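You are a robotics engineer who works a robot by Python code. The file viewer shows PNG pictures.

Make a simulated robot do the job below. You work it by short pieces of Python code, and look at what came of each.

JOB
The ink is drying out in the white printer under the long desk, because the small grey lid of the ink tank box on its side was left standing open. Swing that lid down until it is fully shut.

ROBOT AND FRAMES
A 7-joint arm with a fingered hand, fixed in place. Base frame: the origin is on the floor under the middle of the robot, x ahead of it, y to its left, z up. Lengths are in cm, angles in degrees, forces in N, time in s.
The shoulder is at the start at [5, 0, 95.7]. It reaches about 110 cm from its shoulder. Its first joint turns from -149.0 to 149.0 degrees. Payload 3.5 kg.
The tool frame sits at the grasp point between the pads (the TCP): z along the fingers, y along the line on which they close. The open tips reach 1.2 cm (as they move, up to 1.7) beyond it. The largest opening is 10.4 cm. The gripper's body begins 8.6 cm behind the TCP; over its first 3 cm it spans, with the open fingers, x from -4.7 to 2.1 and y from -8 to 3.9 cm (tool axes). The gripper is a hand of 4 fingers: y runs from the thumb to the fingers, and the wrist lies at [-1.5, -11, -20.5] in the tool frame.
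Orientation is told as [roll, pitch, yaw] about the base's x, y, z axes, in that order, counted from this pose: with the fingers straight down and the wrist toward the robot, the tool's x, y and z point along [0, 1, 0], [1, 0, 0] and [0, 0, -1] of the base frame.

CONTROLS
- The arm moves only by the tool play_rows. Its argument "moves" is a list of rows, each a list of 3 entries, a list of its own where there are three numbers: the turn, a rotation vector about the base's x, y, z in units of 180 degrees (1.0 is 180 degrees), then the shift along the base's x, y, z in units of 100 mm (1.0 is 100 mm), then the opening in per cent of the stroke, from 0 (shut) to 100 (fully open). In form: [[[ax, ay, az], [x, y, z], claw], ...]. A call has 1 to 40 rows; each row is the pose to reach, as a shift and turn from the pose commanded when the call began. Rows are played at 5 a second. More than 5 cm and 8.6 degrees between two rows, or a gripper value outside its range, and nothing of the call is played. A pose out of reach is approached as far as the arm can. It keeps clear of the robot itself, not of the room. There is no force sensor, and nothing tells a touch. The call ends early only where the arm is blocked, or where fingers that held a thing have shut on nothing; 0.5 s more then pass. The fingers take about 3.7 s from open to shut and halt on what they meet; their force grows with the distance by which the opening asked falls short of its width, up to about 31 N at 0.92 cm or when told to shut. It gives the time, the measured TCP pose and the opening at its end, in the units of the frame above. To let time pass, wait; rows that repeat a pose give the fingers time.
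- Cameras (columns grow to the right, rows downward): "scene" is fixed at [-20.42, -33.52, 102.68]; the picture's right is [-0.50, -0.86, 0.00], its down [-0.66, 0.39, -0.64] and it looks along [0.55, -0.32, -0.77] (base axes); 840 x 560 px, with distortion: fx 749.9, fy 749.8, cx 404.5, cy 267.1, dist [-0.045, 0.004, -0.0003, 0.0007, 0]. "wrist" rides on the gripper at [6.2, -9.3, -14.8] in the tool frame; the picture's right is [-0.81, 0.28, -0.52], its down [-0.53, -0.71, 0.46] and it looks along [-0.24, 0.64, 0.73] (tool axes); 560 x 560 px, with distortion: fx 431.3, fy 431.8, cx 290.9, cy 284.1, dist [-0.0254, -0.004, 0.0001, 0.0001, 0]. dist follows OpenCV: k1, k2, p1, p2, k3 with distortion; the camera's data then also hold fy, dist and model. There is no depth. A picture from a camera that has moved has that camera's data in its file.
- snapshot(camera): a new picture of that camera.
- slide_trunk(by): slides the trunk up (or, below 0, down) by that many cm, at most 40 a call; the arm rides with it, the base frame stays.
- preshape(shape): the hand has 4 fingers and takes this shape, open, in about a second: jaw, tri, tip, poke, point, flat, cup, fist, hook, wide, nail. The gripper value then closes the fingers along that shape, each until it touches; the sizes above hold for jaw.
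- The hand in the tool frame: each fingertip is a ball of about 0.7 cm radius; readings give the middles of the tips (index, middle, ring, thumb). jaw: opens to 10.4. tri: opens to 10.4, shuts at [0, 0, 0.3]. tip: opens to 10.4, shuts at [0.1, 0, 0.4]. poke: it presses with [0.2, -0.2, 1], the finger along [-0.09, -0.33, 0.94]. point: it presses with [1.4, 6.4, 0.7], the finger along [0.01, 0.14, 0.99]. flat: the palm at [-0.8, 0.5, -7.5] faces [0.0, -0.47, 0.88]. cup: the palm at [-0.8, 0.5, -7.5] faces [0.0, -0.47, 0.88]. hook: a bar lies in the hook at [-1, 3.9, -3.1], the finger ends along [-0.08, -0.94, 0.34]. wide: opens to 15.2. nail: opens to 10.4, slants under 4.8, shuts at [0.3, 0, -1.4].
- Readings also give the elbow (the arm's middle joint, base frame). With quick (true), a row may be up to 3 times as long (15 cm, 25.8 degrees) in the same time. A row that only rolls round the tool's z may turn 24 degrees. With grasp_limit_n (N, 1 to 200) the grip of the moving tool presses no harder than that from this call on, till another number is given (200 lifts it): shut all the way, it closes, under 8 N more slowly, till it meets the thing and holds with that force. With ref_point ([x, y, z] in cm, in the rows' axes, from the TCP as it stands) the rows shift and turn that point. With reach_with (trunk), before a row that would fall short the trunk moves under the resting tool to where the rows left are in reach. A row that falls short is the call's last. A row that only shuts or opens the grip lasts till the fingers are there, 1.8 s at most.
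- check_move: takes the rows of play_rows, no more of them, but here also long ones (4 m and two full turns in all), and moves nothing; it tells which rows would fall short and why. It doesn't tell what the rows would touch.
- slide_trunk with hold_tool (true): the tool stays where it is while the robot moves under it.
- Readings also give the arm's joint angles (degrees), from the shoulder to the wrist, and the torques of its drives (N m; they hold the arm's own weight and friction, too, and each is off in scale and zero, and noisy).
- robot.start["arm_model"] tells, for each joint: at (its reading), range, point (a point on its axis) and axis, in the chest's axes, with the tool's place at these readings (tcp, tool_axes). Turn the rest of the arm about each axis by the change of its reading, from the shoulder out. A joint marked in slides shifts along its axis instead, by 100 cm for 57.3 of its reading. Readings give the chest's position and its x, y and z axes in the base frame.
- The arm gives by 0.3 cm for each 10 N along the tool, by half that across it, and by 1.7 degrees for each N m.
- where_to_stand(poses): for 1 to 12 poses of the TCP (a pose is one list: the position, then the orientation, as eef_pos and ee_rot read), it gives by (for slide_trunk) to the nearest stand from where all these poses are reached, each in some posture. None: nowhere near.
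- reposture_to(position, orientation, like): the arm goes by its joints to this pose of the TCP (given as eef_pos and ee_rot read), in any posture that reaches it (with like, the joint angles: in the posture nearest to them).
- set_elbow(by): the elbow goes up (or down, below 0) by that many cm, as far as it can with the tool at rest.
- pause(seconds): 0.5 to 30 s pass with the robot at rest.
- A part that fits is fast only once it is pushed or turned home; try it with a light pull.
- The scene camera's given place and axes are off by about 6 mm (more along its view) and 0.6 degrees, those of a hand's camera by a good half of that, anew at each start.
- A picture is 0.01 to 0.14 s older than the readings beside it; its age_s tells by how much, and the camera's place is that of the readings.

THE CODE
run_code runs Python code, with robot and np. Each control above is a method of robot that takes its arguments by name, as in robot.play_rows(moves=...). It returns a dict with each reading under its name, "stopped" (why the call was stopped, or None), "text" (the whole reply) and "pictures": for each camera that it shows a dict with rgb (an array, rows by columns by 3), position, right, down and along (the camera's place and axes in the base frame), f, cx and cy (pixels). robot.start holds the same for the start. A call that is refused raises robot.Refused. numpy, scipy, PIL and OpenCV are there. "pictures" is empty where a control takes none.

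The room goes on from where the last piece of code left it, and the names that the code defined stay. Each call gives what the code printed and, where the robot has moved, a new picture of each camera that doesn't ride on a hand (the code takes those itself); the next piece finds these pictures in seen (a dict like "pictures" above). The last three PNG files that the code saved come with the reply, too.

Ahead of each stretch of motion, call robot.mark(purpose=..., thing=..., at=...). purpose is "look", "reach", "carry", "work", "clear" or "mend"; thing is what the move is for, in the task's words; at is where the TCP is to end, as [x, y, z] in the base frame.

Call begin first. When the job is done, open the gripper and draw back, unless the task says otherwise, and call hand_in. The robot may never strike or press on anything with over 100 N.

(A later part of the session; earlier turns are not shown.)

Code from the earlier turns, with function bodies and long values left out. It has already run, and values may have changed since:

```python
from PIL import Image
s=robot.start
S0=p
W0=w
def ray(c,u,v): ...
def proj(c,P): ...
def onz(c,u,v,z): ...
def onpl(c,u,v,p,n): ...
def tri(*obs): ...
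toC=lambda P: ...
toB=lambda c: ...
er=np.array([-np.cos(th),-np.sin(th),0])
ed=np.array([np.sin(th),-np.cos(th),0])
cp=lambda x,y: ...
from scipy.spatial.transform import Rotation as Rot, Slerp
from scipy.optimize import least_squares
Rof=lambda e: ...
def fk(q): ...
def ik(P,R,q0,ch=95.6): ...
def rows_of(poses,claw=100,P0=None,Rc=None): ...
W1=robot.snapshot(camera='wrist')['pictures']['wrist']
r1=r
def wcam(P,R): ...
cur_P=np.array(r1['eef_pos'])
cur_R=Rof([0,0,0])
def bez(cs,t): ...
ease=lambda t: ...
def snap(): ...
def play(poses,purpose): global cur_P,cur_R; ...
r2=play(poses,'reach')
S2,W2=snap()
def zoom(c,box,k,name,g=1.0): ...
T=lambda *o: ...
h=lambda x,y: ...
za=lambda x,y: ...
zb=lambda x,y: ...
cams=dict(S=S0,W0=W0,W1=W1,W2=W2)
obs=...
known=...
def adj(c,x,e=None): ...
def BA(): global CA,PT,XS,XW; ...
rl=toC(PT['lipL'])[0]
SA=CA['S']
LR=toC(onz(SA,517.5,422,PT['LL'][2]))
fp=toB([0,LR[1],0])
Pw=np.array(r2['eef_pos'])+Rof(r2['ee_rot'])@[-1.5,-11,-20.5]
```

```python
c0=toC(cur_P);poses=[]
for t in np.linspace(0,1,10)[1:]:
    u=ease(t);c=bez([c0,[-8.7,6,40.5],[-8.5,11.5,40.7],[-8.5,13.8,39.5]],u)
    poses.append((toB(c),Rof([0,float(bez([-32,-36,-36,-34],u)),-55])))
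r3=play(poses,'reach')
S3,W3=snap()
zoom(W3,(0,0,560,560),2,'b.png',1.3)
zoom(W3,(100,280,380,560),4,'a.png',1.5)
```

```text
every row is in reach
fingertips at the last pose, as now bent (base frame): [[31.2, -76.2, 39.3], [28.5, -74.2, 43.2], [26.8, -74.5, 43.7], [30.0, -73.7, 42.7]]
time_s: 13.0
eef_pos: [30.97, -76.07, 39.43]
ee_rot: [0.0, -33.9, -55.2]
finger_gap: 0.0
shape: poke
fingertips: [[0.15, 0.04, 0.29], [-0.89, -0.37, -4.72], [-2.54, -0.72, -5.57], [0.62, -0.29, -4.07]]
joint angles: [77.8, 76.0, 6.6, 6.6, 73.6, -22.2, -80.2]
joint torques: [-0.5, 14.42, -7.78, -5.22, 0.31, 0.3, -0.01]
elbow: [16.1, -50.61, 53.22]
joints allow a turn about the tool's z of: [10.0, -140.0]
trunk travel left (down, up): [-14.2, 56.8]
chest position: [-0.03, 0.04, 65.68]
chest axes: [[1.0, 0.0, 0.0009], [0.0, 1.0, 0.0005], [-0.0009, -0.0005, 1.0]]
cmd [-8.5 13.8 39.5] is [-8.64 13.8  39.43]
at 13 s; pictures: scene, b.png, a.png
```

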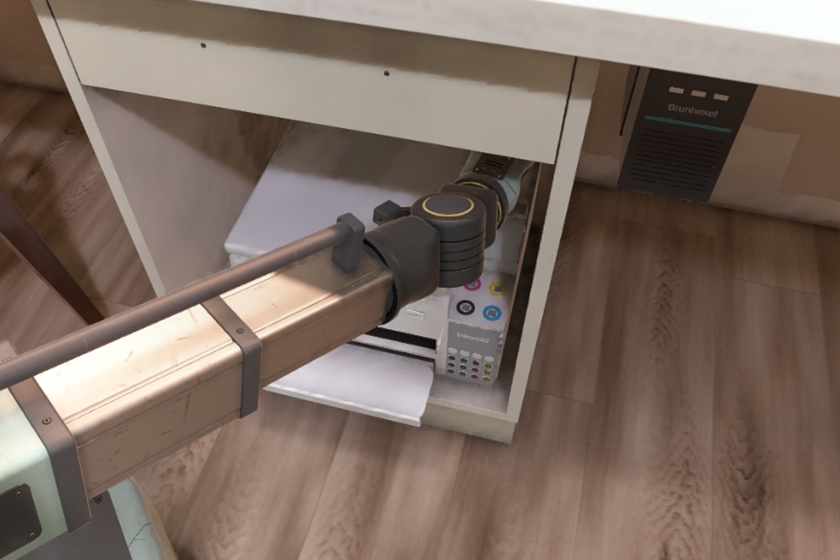

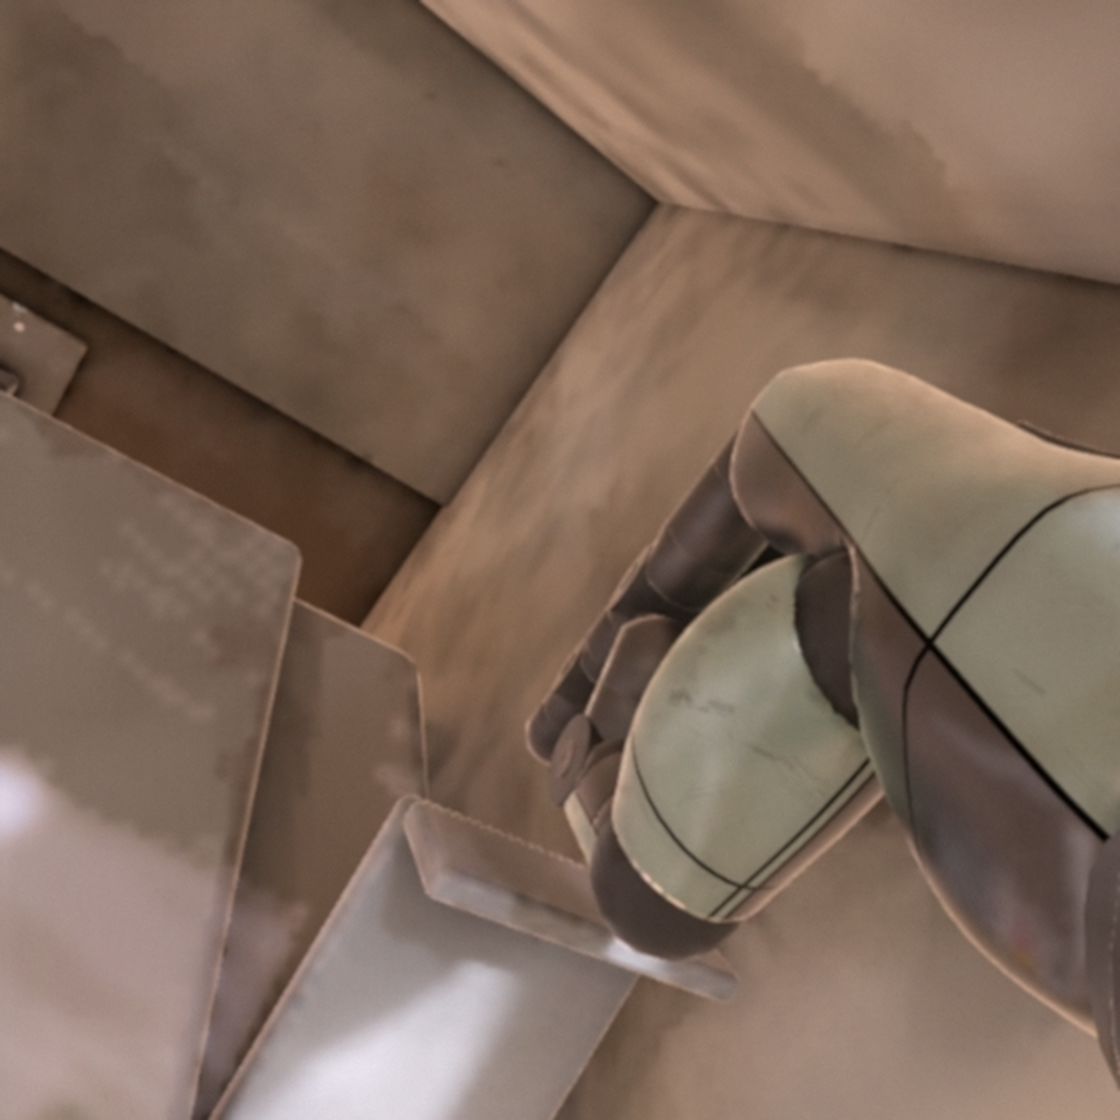

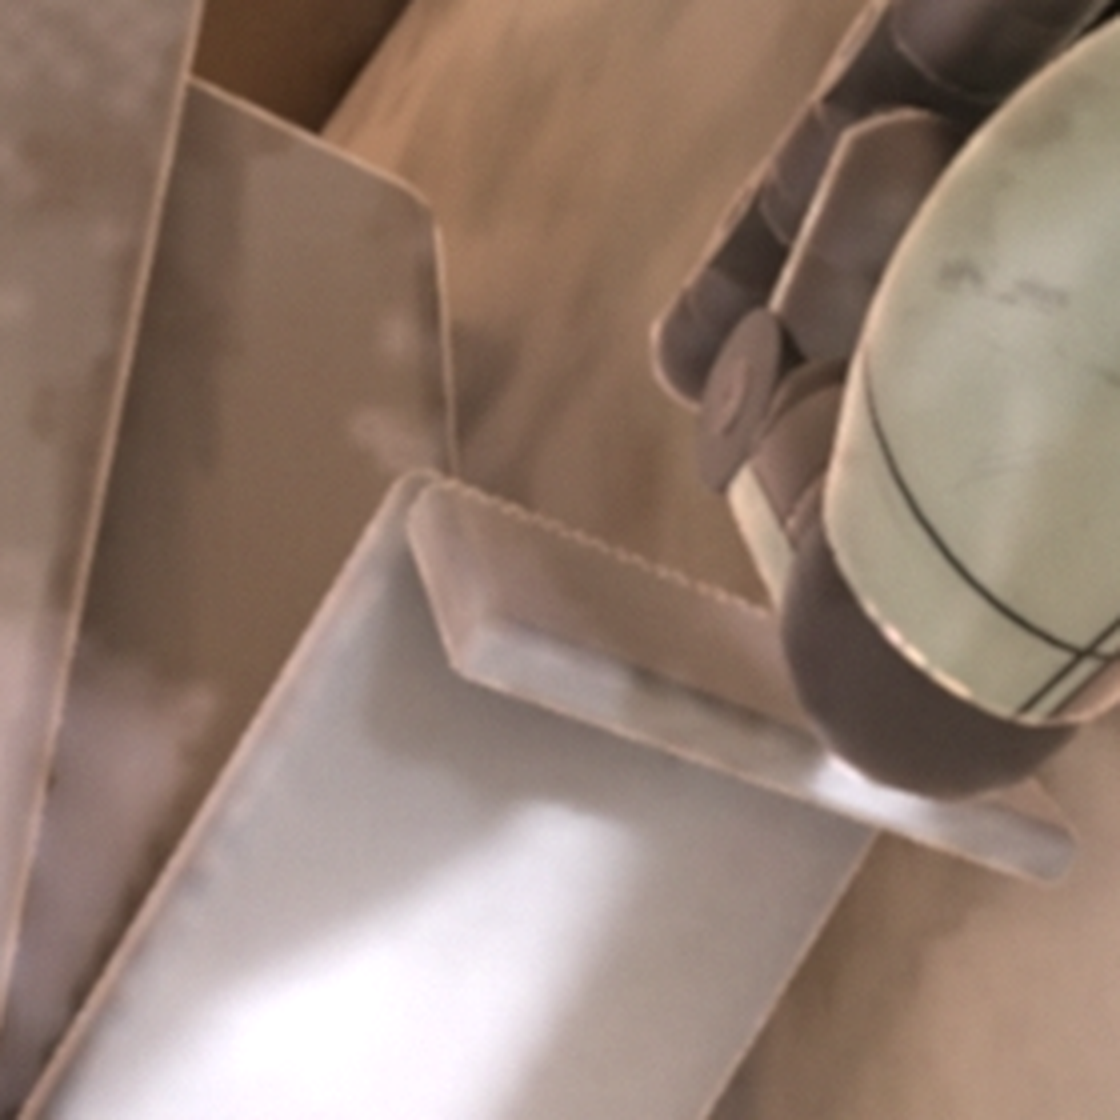

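```python
zc=lambda x,y:(100+(x+.5)/4-.5,280+(y+.5)/4-.5)
cams['W3']=W3
obs['lipL']['W3']=zc(483,622)
obs['lipLb']=dict(W2=za(521,168),W3=zc(455,668))
obs['lipR']=dict(S=cp(688,362),W3=zc(1075,838))
obs['topL']=dict(S=cp(277,190),W2=za(515,82),W3=zc(440,480))
obs['ceil']=dict(W2=h(648,177),W3=h(659,204))
obs['back']=dict(W2=h(466,435),W3=h(443,505))
obs['sock']=dict(W2=h(121,280),W3=h(19,326))
obs['sockc']=dict(W2=h(176,296),W3=h(87,348))
BA()
rl=toC(PT['lipL'])[0]-0.1
for n,uv in dict(topback=zc(400,478),e1=zc(200,825),e2=zc(22,1115)).items(): print(n,toC(onpl(CA['W3'],*uv,toB([rl,0,0]),er)))
for n,uv in dict(topback=za(478,97),edgemid=za(285,420),edgelow=za(102,715),hL=za(92,772)).items(): print(n,toC(onpl(CA['W2'],*uv,toB([rl,0,0]),er)))
print('tank front',toC(onz(CA['W2'],*zb(145,735),PT['cy'][2])),toC(onz(CA['W2'],*zb(780,890),PT['cy'][2])))
```

```text
cost 7.216419986961219 [ 0.03  0.05 -0.15 -0.43 -0.26 -0.13] [ 0.09 -0.11 -0.24 -0.15  0.06 -0.24]
LL [-51.78  -1.21   8.77] [0.31 0.17 0.42] [[0.0, 0.1], [-0.3, -0.3], [0.3, 0.1]]
check [-33.4    1.63  25.24] [0.19 0.18 0.24] [[0.1, 0.3], [0.1, 0.2], [0.2, -0.4]]
led [-36.89   1.77  23.08] [0.21 0.19 0.26] [[0.0, 0.1], [0.1, -0.1]]
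dot [-37.88   1.72  23.16] [0.22 0.18 0.26] [[0.0, 0.1], [0.1, -0.1]]
knot [-55.95  -8.99  -0.01] [0.19 0.17 0.1 ] [[-0.2, -0.2], [-0.2, 0.2], [0.2, 0.3]]
yel [-6.33  8.03 25.69] [0.14 0.31 0.3 ] [[-0.0, -0.1], [0.1, 0.1]]
cy [-6.35  4.02 25.69] [0.12 0.29 0.3 ] [[-0.1, -0.2], [0.2, 0.2]]
blk [-9.76  4.02 25.69] [0.14 0.27 0.31] [[0.0, -0.2], [-0.1, 0.2]]
mag [-9.71  8.01 25.69] [0.15 0.29 0.31] [[0.2, 0.0], [-0.2, -0.0]]
lipL [-11.36   9.67  38.3 ] [0.13 0.26 0.19] [[0.2, -0.4], [0.3, -0.4], [-0.3, 0.5]]
stepR [-4.32 10.79 25.67] [0.16 0.35 0.33] [[0.1, 0.8], [-0.0, -1.2]]
hR [-4.35 10.15 28.9 ] [0.15 0.33 0.28] [[-0.1, -0.3], [0.0, 0.5]]
lipLb [-11.38   9.54  37.91] [0.14 0.29 0.2 ] [[0.4, 0.0], [-0.2, -0.0]]
lipR [-4.47  9.75 38.32] [0.12 0.28 0.18] [[0.0, -0.2], [-0.0, 0.1]]
topL [-11.16  12.36  37.58] [0.15 0.29 0.2 ] [[-0.2, 0.4], [-0.5, 0.8], [0.5, -0.7]]
ceil [-1.28 59.16 54.87] [2.93 4.9  0.72] [[-0.0, 0.1], [0.0, -0.0]]
back [-2.06 57.61 29.5 ] [2.07 3.44 1.1 ] [[-0.1, 0.0], [0.1, -0.0]]
sock [-29.93  57.08  25.91] [2.19 1.5  0.91] [[-0.0, -0.0], [0.0, 0.0]]
sockc [-25.97  55.1   27.53] [2.29 1.76 0.95] [[0.2, 0.5], [-0.2, -0.4]]
topback [-11.46  12.47  37.32]
e1 [-11.46  11.31  33.61]
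e2 [-11.46  10.52  30.18]
topback [-11.46  12.17  37.36]
edgemid [-11.46  11.13  33.39]
edgelow [-11.46  10.41  29.5 ]
hL [-11.46   9.48  29.45]
tank front [-11.58   1.87  25.69] [-5.25  1.92 25.69]
at 13 s; pictures: none, as the robot has not moved
```

```python
H=np.array([10.4,28.7]);tipT=np.array([.15,.04,.29])
def arc(thd,rho,off=.75):
    a=np.radians(thd);return H+rho*np.array([-np.cos(a),np.sin(a)])+off*np.array([np.sin(a),np.cos(a)])
def tippose(dz,pitch,r=-8.4):
    R=Rof([0,-pitch,-55]);return toB([r,*dz])-R@tipT,R
seq=[((14.1,38.6),31.5),((14.05,37.7),28.5),(arc(105.5,8.85),26),(arc(100,8.5),25),(arc(93,8.2),24),(arc(85,7.95),23),(arc(76,7.75),22),(arc(67,7.6),21),(arc(58,7.5),20.5),(arc(50,7.5),20),(arc(45,7.5),20)]
poses=[tippose(*x) for x in seq]
for (P,R),thd in zip(poses,[105,105,105,100,93,85,76,67,58,50,45]):
    ip=toC(P+R@[.5,-2.8,-3.3])[1:]
    lip=np.array([arc(thd,9.1,o) for o in np.linspace(0,-3,10)])
    print(thd,round(np.linalg.norm(lip-ip,axis=1).min(),2),toC(P+R@[-1.5,-11,-20.5]),toC(P+R@(np.array([-1.5,-11,-20.5])+3.3*np.array([0,.6,.8])+4*np.array([0,.8,-.6]))))
r4=play(poses,'work')
S4,W4=snap()
zoom(W4,(0,0,560,560),2,'b.png',1.2)
zoom(S4,(380,180,560,400),5,'a.png')
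```

```text
105 1.91 [-10.37  -6.15  50.56] [-9.56 -1.68 53.06]
105 1.24 [-10.25  -5.55  50.7 ] [-9.42 -0.96 52.96]
105 0.83 [-10.15  -5.54  50.87] [-9.3  -0.85 52.93]
100 0.89 [-10.1   -6.17  51.12] [-9.25 -1.45 53.09]
93 1.06 [-10.06  -6.96  51.35] [-9.2  -2.21 53.24]
85 1.38 [-10.01  -7.83  51.51] [-9.15 -3.05 53.31]
76 1.78 [-9.97 -8.78 51.54] [-9.1  -3.96 53.26]
67 2.14 [-9.92 -9.65 51.44] [-9.05 -4.8  53.07]
58 2.42 [ -9.9  -10.57  51.06] [-9.02 -5.72 52.65]
50 2.67 [ -9.87 -11.35  50.69] [-9.   -6.48 52.23]
45 2.77 [ -9.87 -11.87  50.29] [-9.   -7.   51.84]
every row is in reach
fingertips at the last pose, as now bent (base frame): [[25.1, -70.4, 34.5], [23.0, -69.3, 39.1], [21.4, -69.7, 39.7], [24.4, -68.6, 38.5]]
time_s: 15.6
eef_pos: [24.83, -70.39, 34.73]
ee_rot: [0.0, -20.3, -54.8]
finger_gap: 0.0
shape: poke
fingertips: [[0.15, 0.04, 0.29], [-0.89, -0.37, -4.72], [-2.54, -0.72, -5.57], [0.62, -0.29, -4.07]]
joint angles: [81.3, 74.9, 5.7, 5.7, 49.0, -29.9, -60.1]
joint torques: [0.56, 12.72, -8.54, -6.18, 0.39, 0.43, -0.1]
elbow: [11.89, -47.46, 52.87]
joints allow a turn about the tool's z of: [10.0, -140.0]
trunk travel left (down, up): [-14.2, 56.8]
chest position: [-0.03, 0.05, 65.68]
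chest axes: [[1.0, 0.0, 0.0009], [0.0, 1.0, 0.0005], [-0.0009, -0.0005, 1.0]]
cmd [-8.28  5.47 34.79] is [-8.34  5.44 34.73]
at 16 s; pictures: scene, b.png, a.png
```

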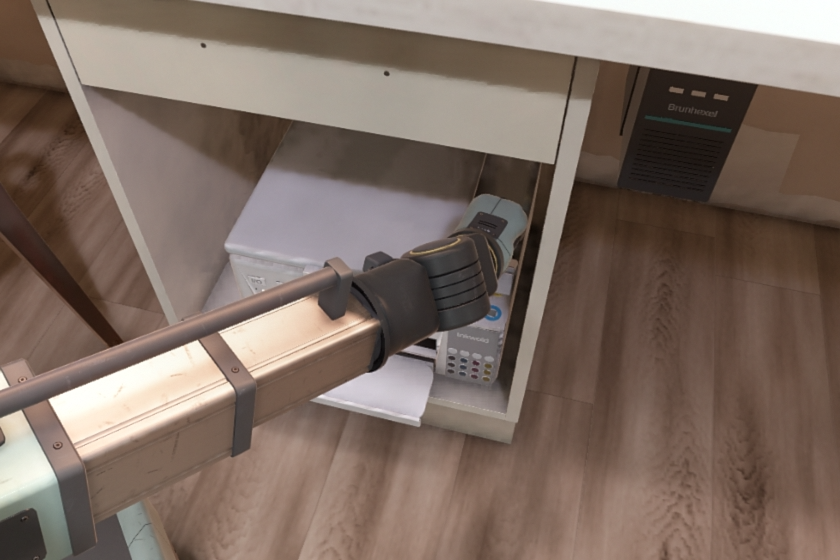

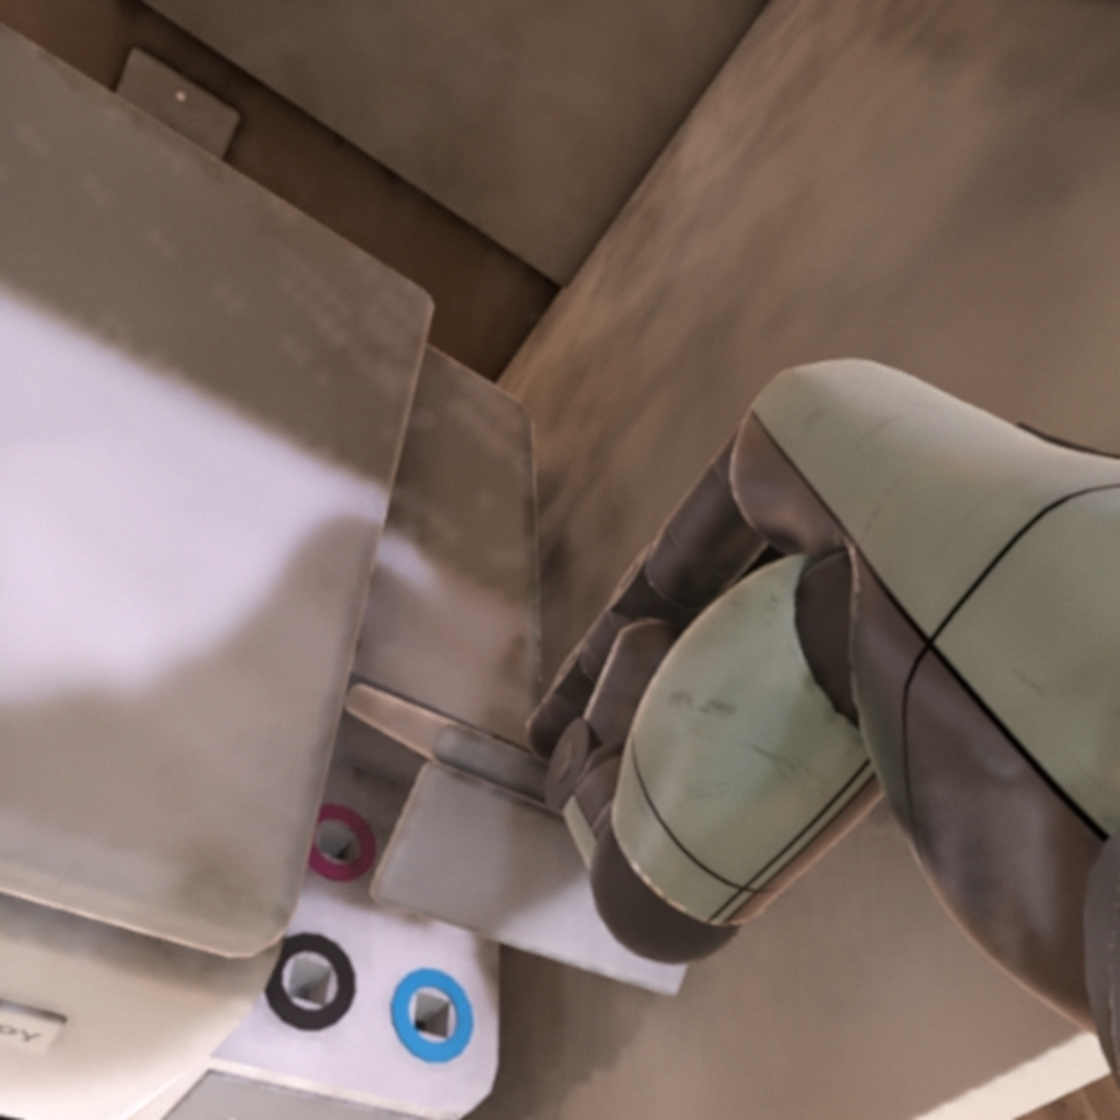

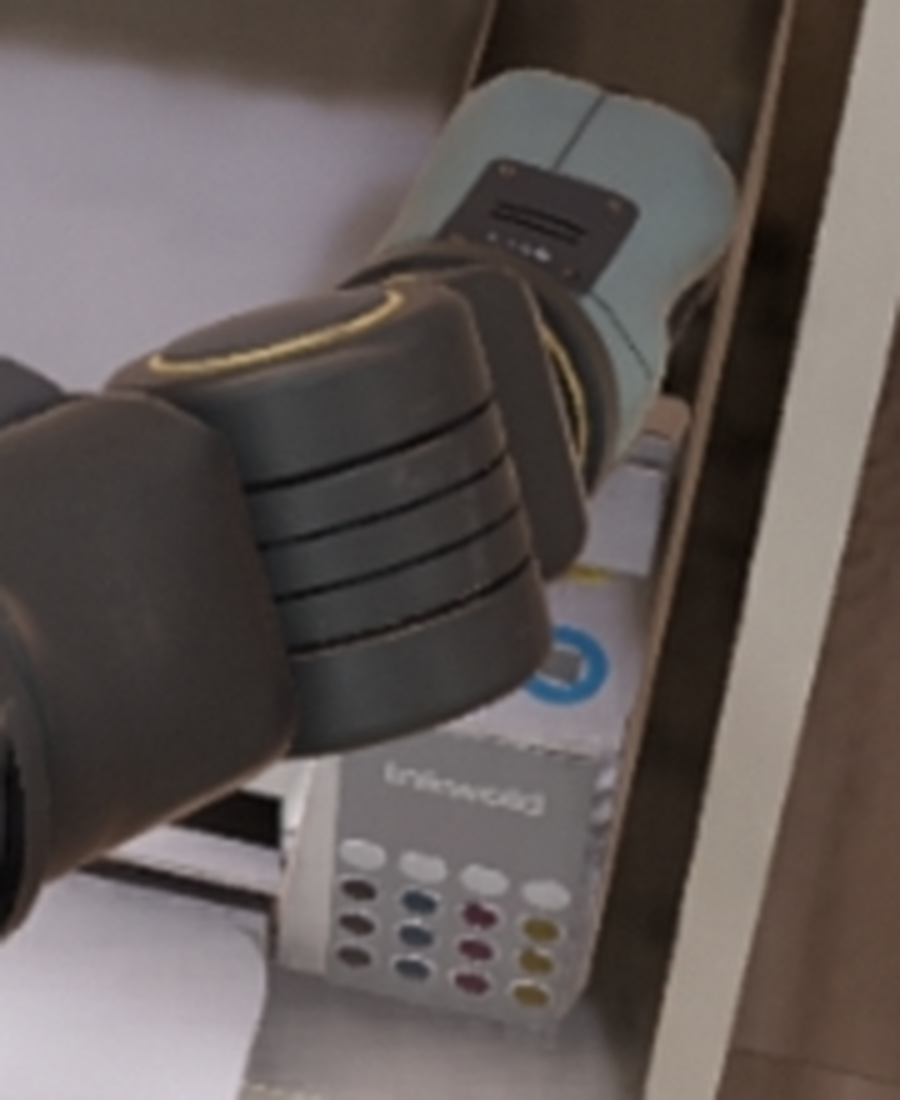

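```python
cams['W4']=W4
obs['cy']['W4']=h(432,1014);obs['blk']['W4']=h(311,981);obs['mag']['W4']=h(338,842)
obs['sock']['W4']=h(181,96);obs['back']['W4']=h(563,287)
BA()
A4=CA['W4'];pl=toB([-11.4,0,0])
g={n:toC(onpl(A4,*h(*uv),pl,er))[1:] for n,uv in dict(top=(443,726),under=(432,760),lip=(380,906),htop=(357,684),hbot=(345,708)).items()};print(g)
print('lipR',T((A4,*h(677,994)),(CA['S'],380+650/5-.4,180+578/5-.4)))
a0,b0=toC(PT['topL'])[1:],toC(PT['lipL'])[1:];a1,b1=g['top'],g['lip']
cz=lambda v:v[0]+1j*v[1]
rot=cz(b1-a1)/cz(b0-a0);print(abs(rot),np.degrees(np.angle(rot)))
print('lid angle',180-np.degrees(np.angle(cz(g['top']-g['htop']))))
for dd in (58,61,64):
    e=np.exp(1j*np.radians(dd));Hc=(cz(b1)-e*cz(b0))/(1-e)
    ec=np.exp(1j*np.radians(105-dd));print(dd,np.round(Hc,2),'closed top',np.round(Hc+(cz(a1)-Hc)*ec,2),'lip',np.round(Hc+(cz(b1)-Hc)*ec,2))
print('box top',[toC(onpl(A4,*h(*uv),toB([-4.35,0,0]),er)) for uv in((541,670),(534,430))])
```

```text
cost 9.153242044330238 [-0.01  0.02 -0.07 -0.47 -0.27 -0.07] [ 0.09 -0.11 -0.31 -0.09  0.05 -0.24]
LL [-51.81  -1.25   8.81] [0.31 0.17 0.42] [[0.0, 0.0], [-0.3, -0.2], [0.2, 0.1]]
check [-33.43   1.57  25.3 ] [0.19 0.18 0.23] [[0.1, 0.2], [-0.1, 0.4], [0.2, -0.4]]
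led [-36.91   1.7   23.15] [0.21 0.18 0.25] [[0.0, 0.0], [0.0, -0.0]]
dot [-37.9    1.65  23.22] [0.21 0.18 0.25] [[0.0, 0.0], [0.0, -0.0]]
knot [-56.01  -9.02  -0.01] [0.18 0.17 0.1 ] [[-0.2, -0.1], [-0.1, 0.1], [0.2, 0.2]]
yel [-6.39  7.85 25.81] [0.13 0.28 0.28] [[-0.1, -0.1], [0.2, 0.1]]
cy [-6.42  3.85 25.81] [0.11 0.25 0.27] [[-0.3, -0.1], [0.1, 0.3], [0.3, -0.1]]
blk [-9.79  3.85 25.82] [0.12 0.24 0.28] [[0.1, -0.1], [0.2, 0.4], [-0.3, -0.3]]
mag [-9.76  7.83 25.82] [0.13 0.26 0.28] [[0.1, 0.1], [-0.1, 0.1], [-0.0, -0.2]]
lipL [-11.39   9.57  38.34] [0.13 0.25 0.19] [[0.3, -0.4], [0.2, -0.6], [-0.3, 0.6]]
stepR [-4.39 10.63 25.76] [0.15 0.32 0.31] [[0.1, 0.8], [-0.0, -1.2]]
hR [-4.41 10.01 28.98] [0.14 0.31 0.27] [[-0.1, -0.3], [0.0, 0.5]]
lipLb [-11.4    9.46  37.92] [0.13 0.29 0.2 ] [[0.4, 0.0], [-0.2, -0.0]]
lipR [-4.53  9.65 38.36] [0.12 0.27 0.17] [[0.0, -0.3], [-0.0, 0.2]]
topL [-11.19  12.25  37.62] [0.14 0.27 0.2 ] [[-0.2, 0.3], [-0.5, 0.7], [0.5, -0.6]]
ceil [-1.35 59.02 54.9 ] [2.92 4.88 0.72] [[-0.0, 0.1], [0.0, -0.0]]
back [-1.93 58.21 29.34] [1.89 3.07 0.97] [[-0.1, 0.2], [0.1, 0.0], [0.0, -0.2]]
sock [-30.07  57.56  25.72] [2.11 1.45 0.85] [[-0.2, 0.2], [0.2, 0.2], [-0.0, -0.4]]
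sockc [-26.02  55.09  27.53] [2.29 1.76 0.94] [[0.2, 0.5], [-0.2, -0.4]]
{'top': array([ 4.22, 34.85]), 'under': array([ 3.63, 34.53]), 'lip': array([ 1.44, 33.08]), 'htop': array([ 9.93, 29.54]), 'hbot': array([ 9.5 , 28.97])}
lipR (array([-4.48,  1.69, 32.84]), [0.02, 0.02])
1.1911871708364525 47.58552723722241
lid angle 42.94060449285655
58 (10.25+28.37j) closed top (1.39+28.38j) lip (0.8+25.14j)
61 (9.97+28.8j) closed top (1.63+29.16j) lip (0.86+25.95j)
64 (9.71+29.2j) closed top (1.85+29.86j) lip (0.92+26.7j)
box top [array([-4.35, 15.67, 28.21]), array([-4.35, 34.  , 28.28])]
at 16 s; pictures: none, as the robot has not moved
```

```python
H=np.array([10.05,28.5])
seq=[(arc(t,rho,1.3),20) for t,rho in((39,7.25),(32,7.2),(24,7.15),(16,7.1),(9,7.05),(4,7.0),(0.5,7.0),(-1.5,7.0),(-2.7,7.0))]
print([np.round(x[0],2).tolist() for x in seq])
r5=play([tippose(*x) for x in seq],'work')
S5,W5=snap()
zoom(W5,(0,0,560,560),2,'b.png',1.2)
zoom(W5,(120,270,380,510),5,'a.png',1.2)
```

```text
[[5.23, 34.07], [4.63, 33.42], [4.05, 32.6], [3.58, 31.71], [3.29, 30.89], [3.16, 30.29], [3.06, 29.86], [3.02, 29.62], [3.0, 29.47]]
every row is in reach
fingertips at the last pose, as now bent (base frame): [[23.3, -68.6, 29.5], [21.2, -67.5, 34.0], [19.5, -67.9, 34.6], [22.5, -66.8, 33.5]]
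time_s: 18.0
eef_pos: [22.97, -68.4, 30.26]
ee_rot: [0.1, -20.6, -54.9]
finger_gap: 0.0
shape: poke
fingertips: [[0.16, 0.17, 0.41], [-0.89, -0.37, -4.72], [-2.54, -0.72, -5.57], [0.62, -0.29, -4.07]]
joint angles: [83.1, 70.0, 5.4, 5.4, 58.0, -28.2, -70.7]
joint torques: [1.98, 6.09, -6.18, -2.63, -0.57, -0.01, -0.3]
elbow: [10.33, -45.89, 48.9]
joints allow a turn about the tool's z of: [10.0, -140.0]
trunk travel left (down, up): [-14.2, 56.8]
chest position: [-0.05, 0.1, 65.69]
chest axes: [[1.0, 0.0001, 0.0012], [-0.0001, 1.0, -0.0005], [-0.0012, 0.0005, 1.0]]
cmd [-8.28  2.84 29.73] is [-8.44  2.72 30.26]
at 18 s; pictures: scene, b.png, a.png
```

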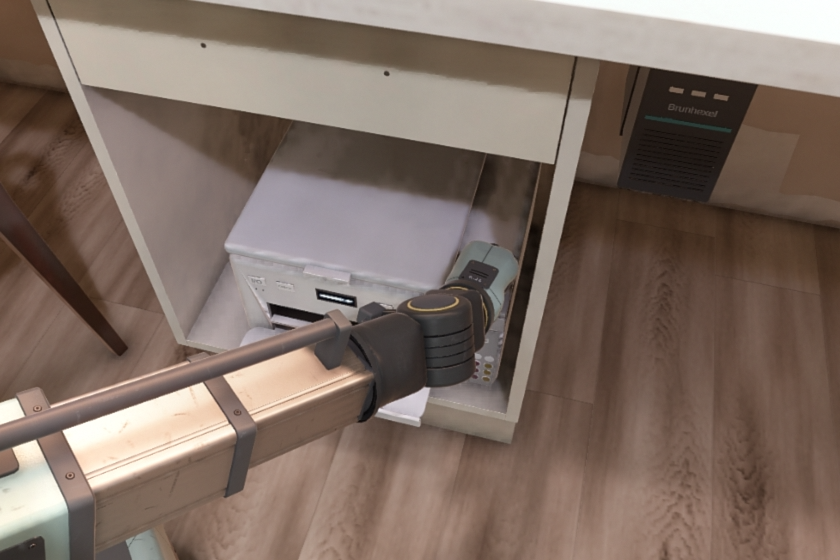

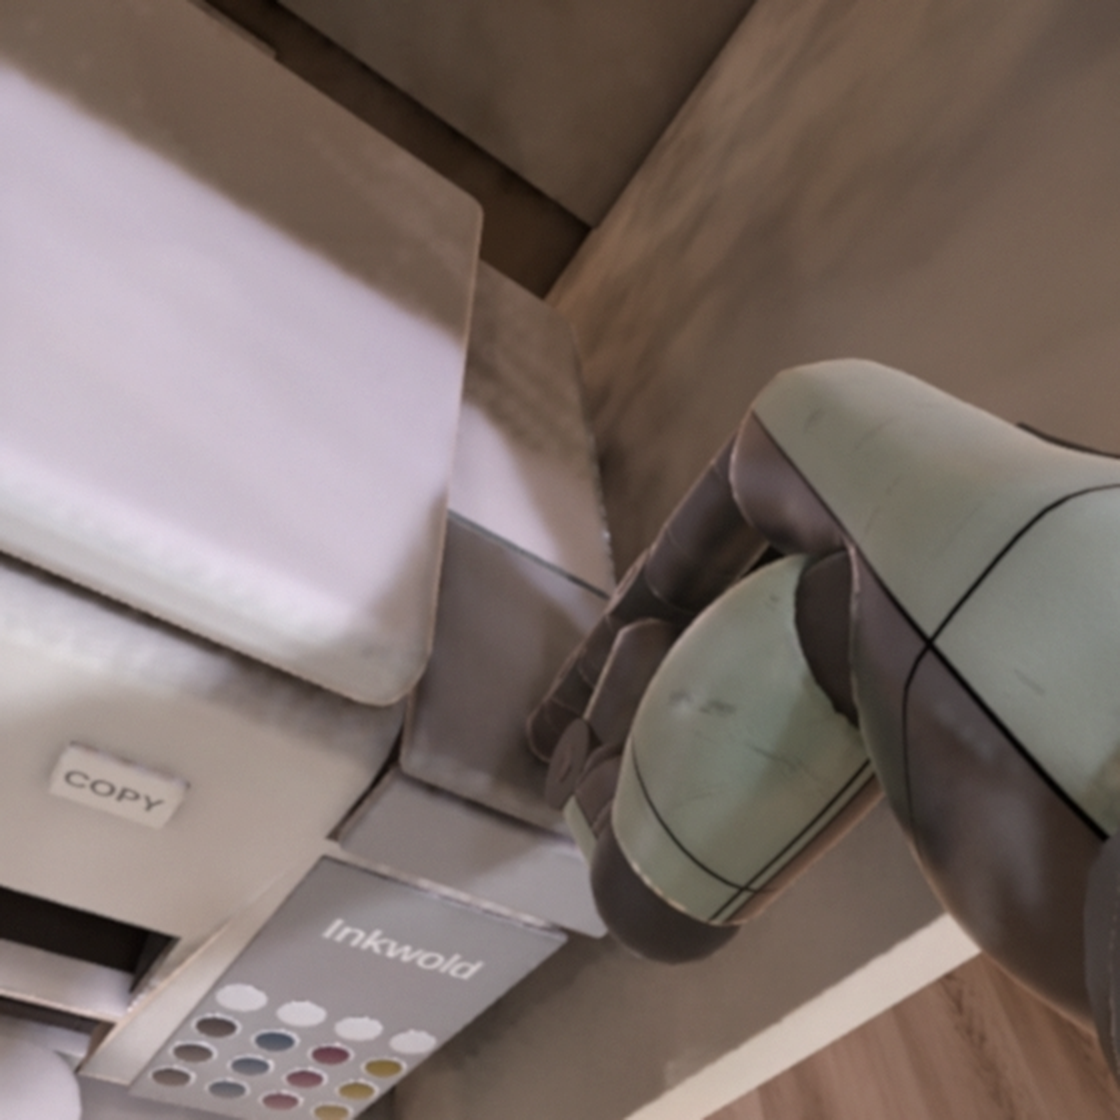

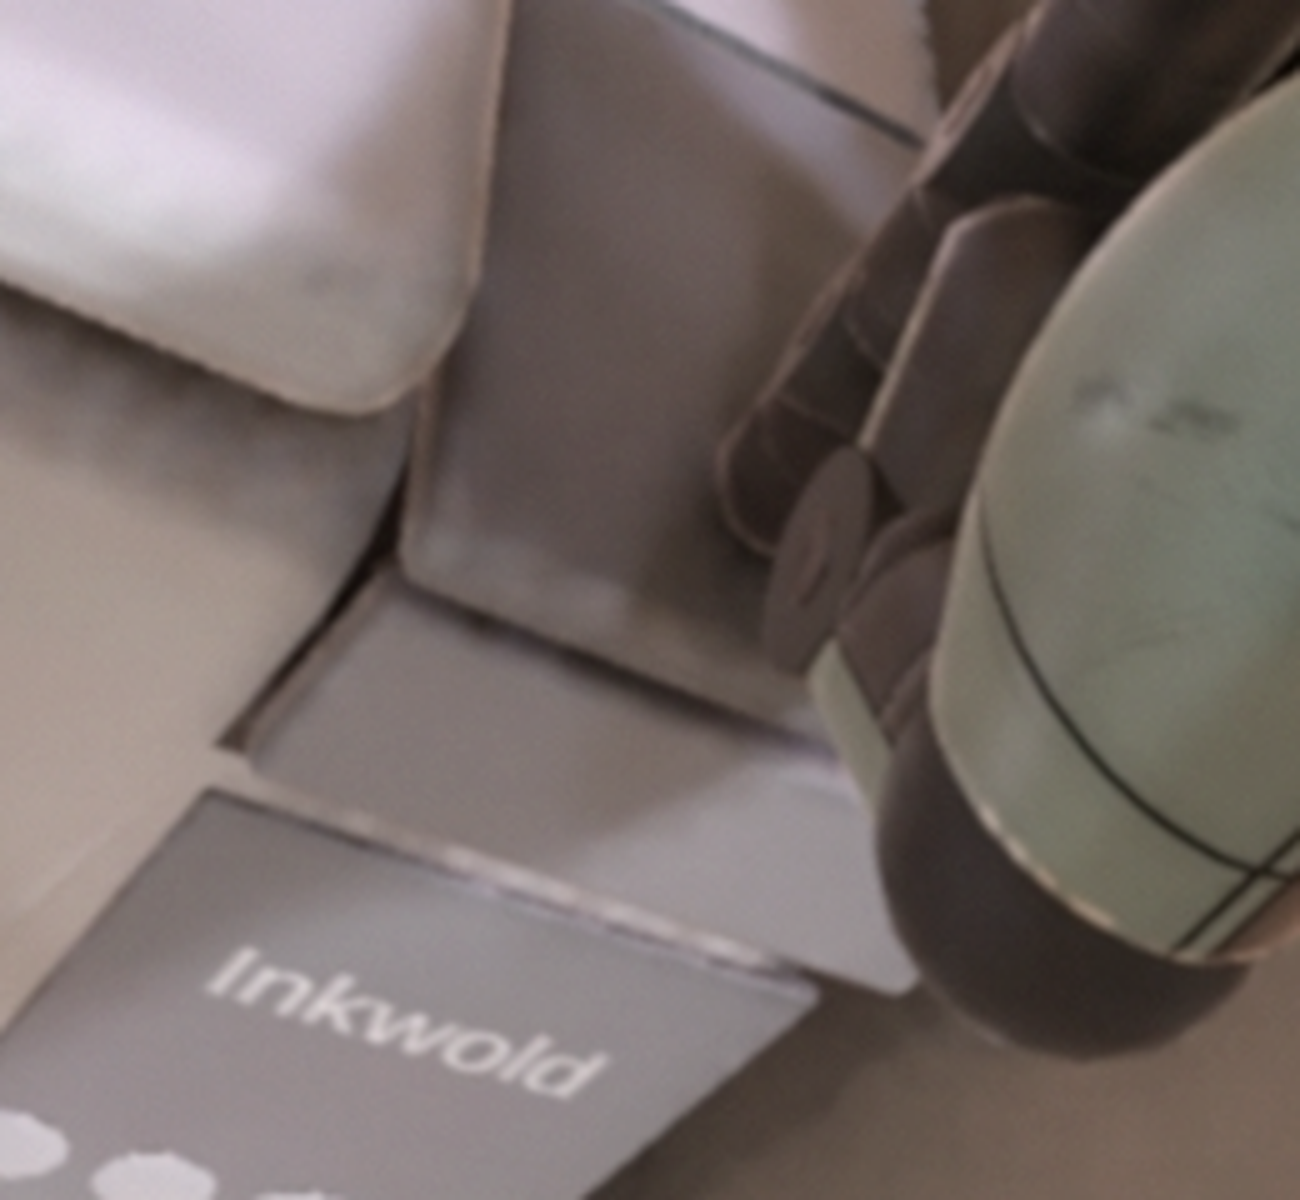

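```python
zd=lambda x,y:(120+(x+.5)/5-.5,270+(y+.5)/5-.5)
A5=adj(W5,XW)
g5={n:toC(onpl(A5,*zd(*uv),pl,er)) for n,uv in dict(top=(418,530),under=(410,582),lip=(254,772),tank=(215,748),label=(210,790)).items()};print(g5)
print('tank front by tri',T((A5,*zd(215,748)),(CA['W2'],*zb(145,735)),(CA['W4'],*h(211,1055))))
print('label TL',T((A5,*zd(208,789)),(CA['W2'],*zb(135,780)),(CA['W4'],*h(207,1070))))
print('hinge edge',[toC(onpl(A5,*h(*uv),toB([0,9.35,0]),ed)) for uv in((450,515),(605,600))])
print('front edge',[toC(onpl(A5,*zd(*uv),toB([0,g5['top'][1],0]),ed)) for uv in((440,535),(620,590))])
print('lipR',toC(onpl(A5,*zd(903,997),toB([-4.48,0,0]),er)))
print('tip',toC(np.array(r5['eef_pos'])+Rof(r5['ee_rot'])@r5['fingertips'][0]))
for Hc in (10.05+28.5j,9.9+28.8j,10.2+28.3j):
    print(Hc,[round(float(np.degrees(np.angle((cz(g5[k][1:])-Hc)/(cz(g[k])-Hc)))),1) for k in('top','under','lip')])
```

```text
{'top': array([-11.4 ,   1.9 ,  28.72]), 'under': array([-11.4 ,   1.38,  28.7 ]), 'lip': array([-11.4 ,   1.27,  26.01]), 'tank': array([-11.4 ,   2.2 ,  24.92]), 'label': array([-11.4 ,   1.7 ,  25.01])}
tank front by tri (array([-11.57,   1.84,  25.51]), [0.08, 0.08, 0.01])
label TL (array([-11.47,   1.66,  25.19]), [0.07, 0.08, 0.03])
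hinge edge [array([-11.48,   9.35,  29.71]), array([-6.27,  9.35, 29.64])]
front edge [array([-11.22,   1.9 ,  28.76]), array([-9.63,  1.9 , 28.95])]
lipR [-4.48  1.3  25.91]
tip [-8.55  3.04 29.94]
(10.05+28.5j) [45.9, 41.9, 43.8]
(9.9+28.8j) [47.4, 43.1, 44.7]
(10.2+28.3j) [44.7, 40.9, 43.0]
at 18 s; pictures: none, as the robot has not moved
```

```python
c0=toC(cur_P);poses=[]
for t in np.linspace(0,1,11)[1:]:
    poses.append((toB(bez([c0,[-8.3,2.8,35],[-9,-5,37],[-16,-13,38]],ease(t))),cur_R))
r6=play(poses,'clear')
S6,W6=snap()
zoom(W6,(0,0,560,560),2,'b.png',1.1)
zoom(S6,(420,200,560,400),6,'a.png')
```

```text
would fall short: row 10 (row 10: joint 3, 4 at its end (1 is at the shoulder); short by 0.3 cm and 0.0 degrees; the last pose is in reach with the trunk moved by 5.0 cm; with reach_with the robot looks for a place from which the rows are in reach)
fingertips at the last pose, as now bent (base frame): [[17.6, -52.0, 37.7], [15.4, -50.9, 42.3], [13.7, -51.2, 42.9], [16.7, -50.2, 41.7]]
at 18 s; pictures: scene, b.png, a.png
```

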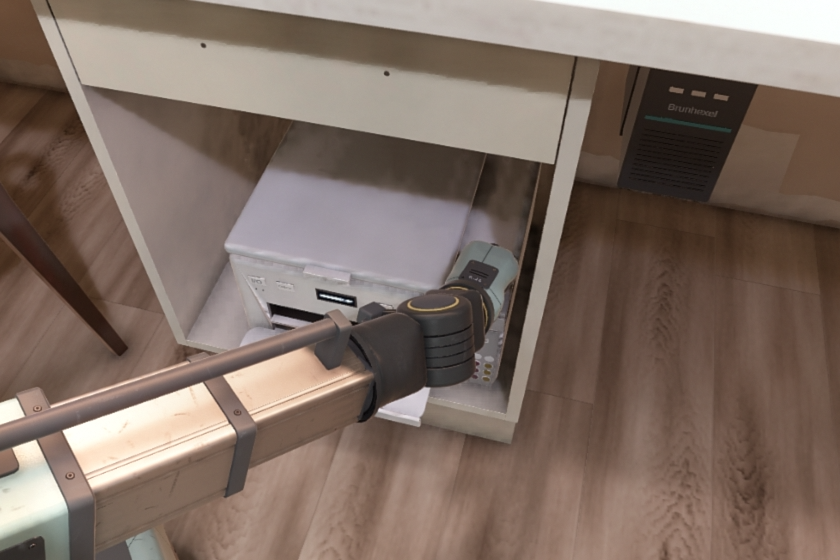

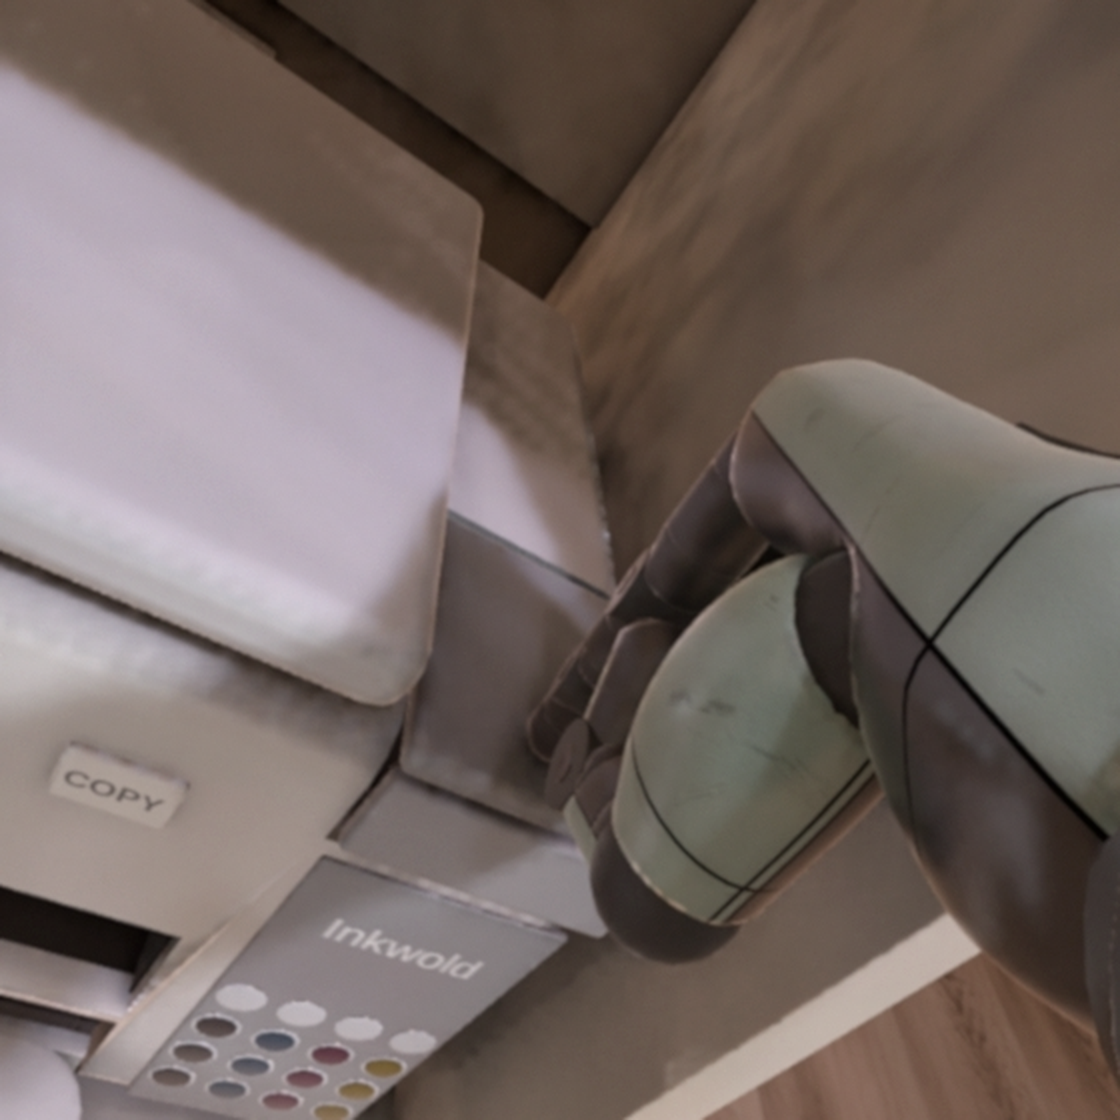

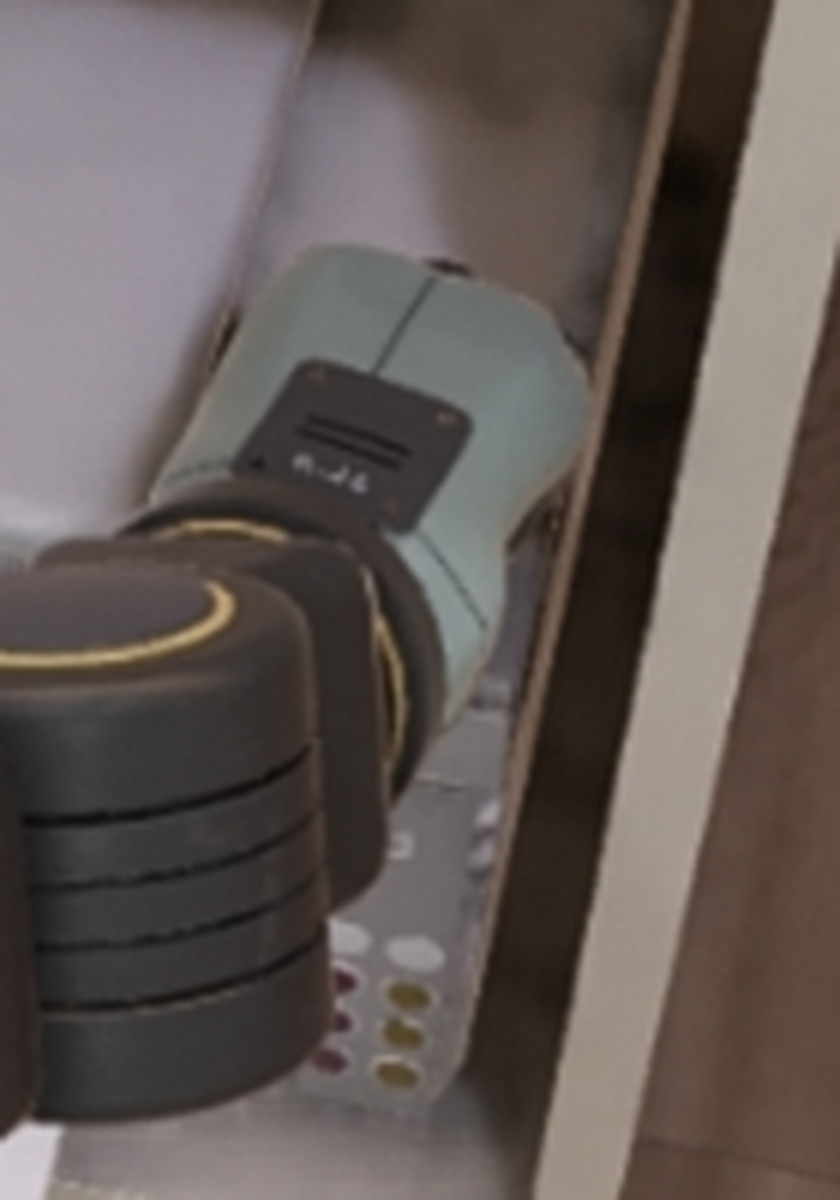

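```python
c0=toC(cur_P);poses=[]
for t in np.linspace(0,1,11)[1:]:
    poses.append((toB(bez([c0,[-8.3,2.8,35],[-9,-5,36],[-11,-13,36]],ease(t))),cur_R))
r6=play(poses,'clear')
if r6 is not None and not r6['stopped']:
    S6,W6=snap()
    zoom(W6,(130,180,400,450),4,'b.png',1.1)
    zoom(S6,(420,200,560,400),6,'a.png')
```

```text
every row is in reach
fingertips at the last pose, as now bent (base frame): [[14.0, -55.6, 35.7], [11.8, -54.4, 40.3], [10.2, -54.8, 40.9], [13.2, -53.7, 39.7]]
time_s: 20.5
eef_pos: [13.9, -55.44, 35.84]
ee_rot: [0.0, -20.3, -54.7]
finger_gap: 0.0
shape: poke
fingertips: [[0.32, 0.04, 0.27], [-0.89, -0.37, -4.72], [-2.54, -0.72, -5.57], [0.7, -0.33, -4.11]]
joint angles: [93.2, 71.1, 1.3, 1.3, 60.3, -37.0, -77.7]
joint torques: [0.2, 9.67, -10.75, -7.57, 0.43, 0.07, 0.0]
elbow: [3.08, -32.58, 54.67]
joints allow a turn about the tool's z of: [20.0, -130.0]
trunk travel left (down, up): [-14.2, 56.8]
chest position: [-0.04, 0.06, 65.68]
chest axes: [[1.0, 0.0, 0.0011], [0.0, 1.0, 0.0003], [-0.0011, -0.0003, 1.0]]
cmd [-11. -13.  36.] is [-11.25 -12.85  35.84]
at 20 s; pictures: scene, b.png, a.png
```

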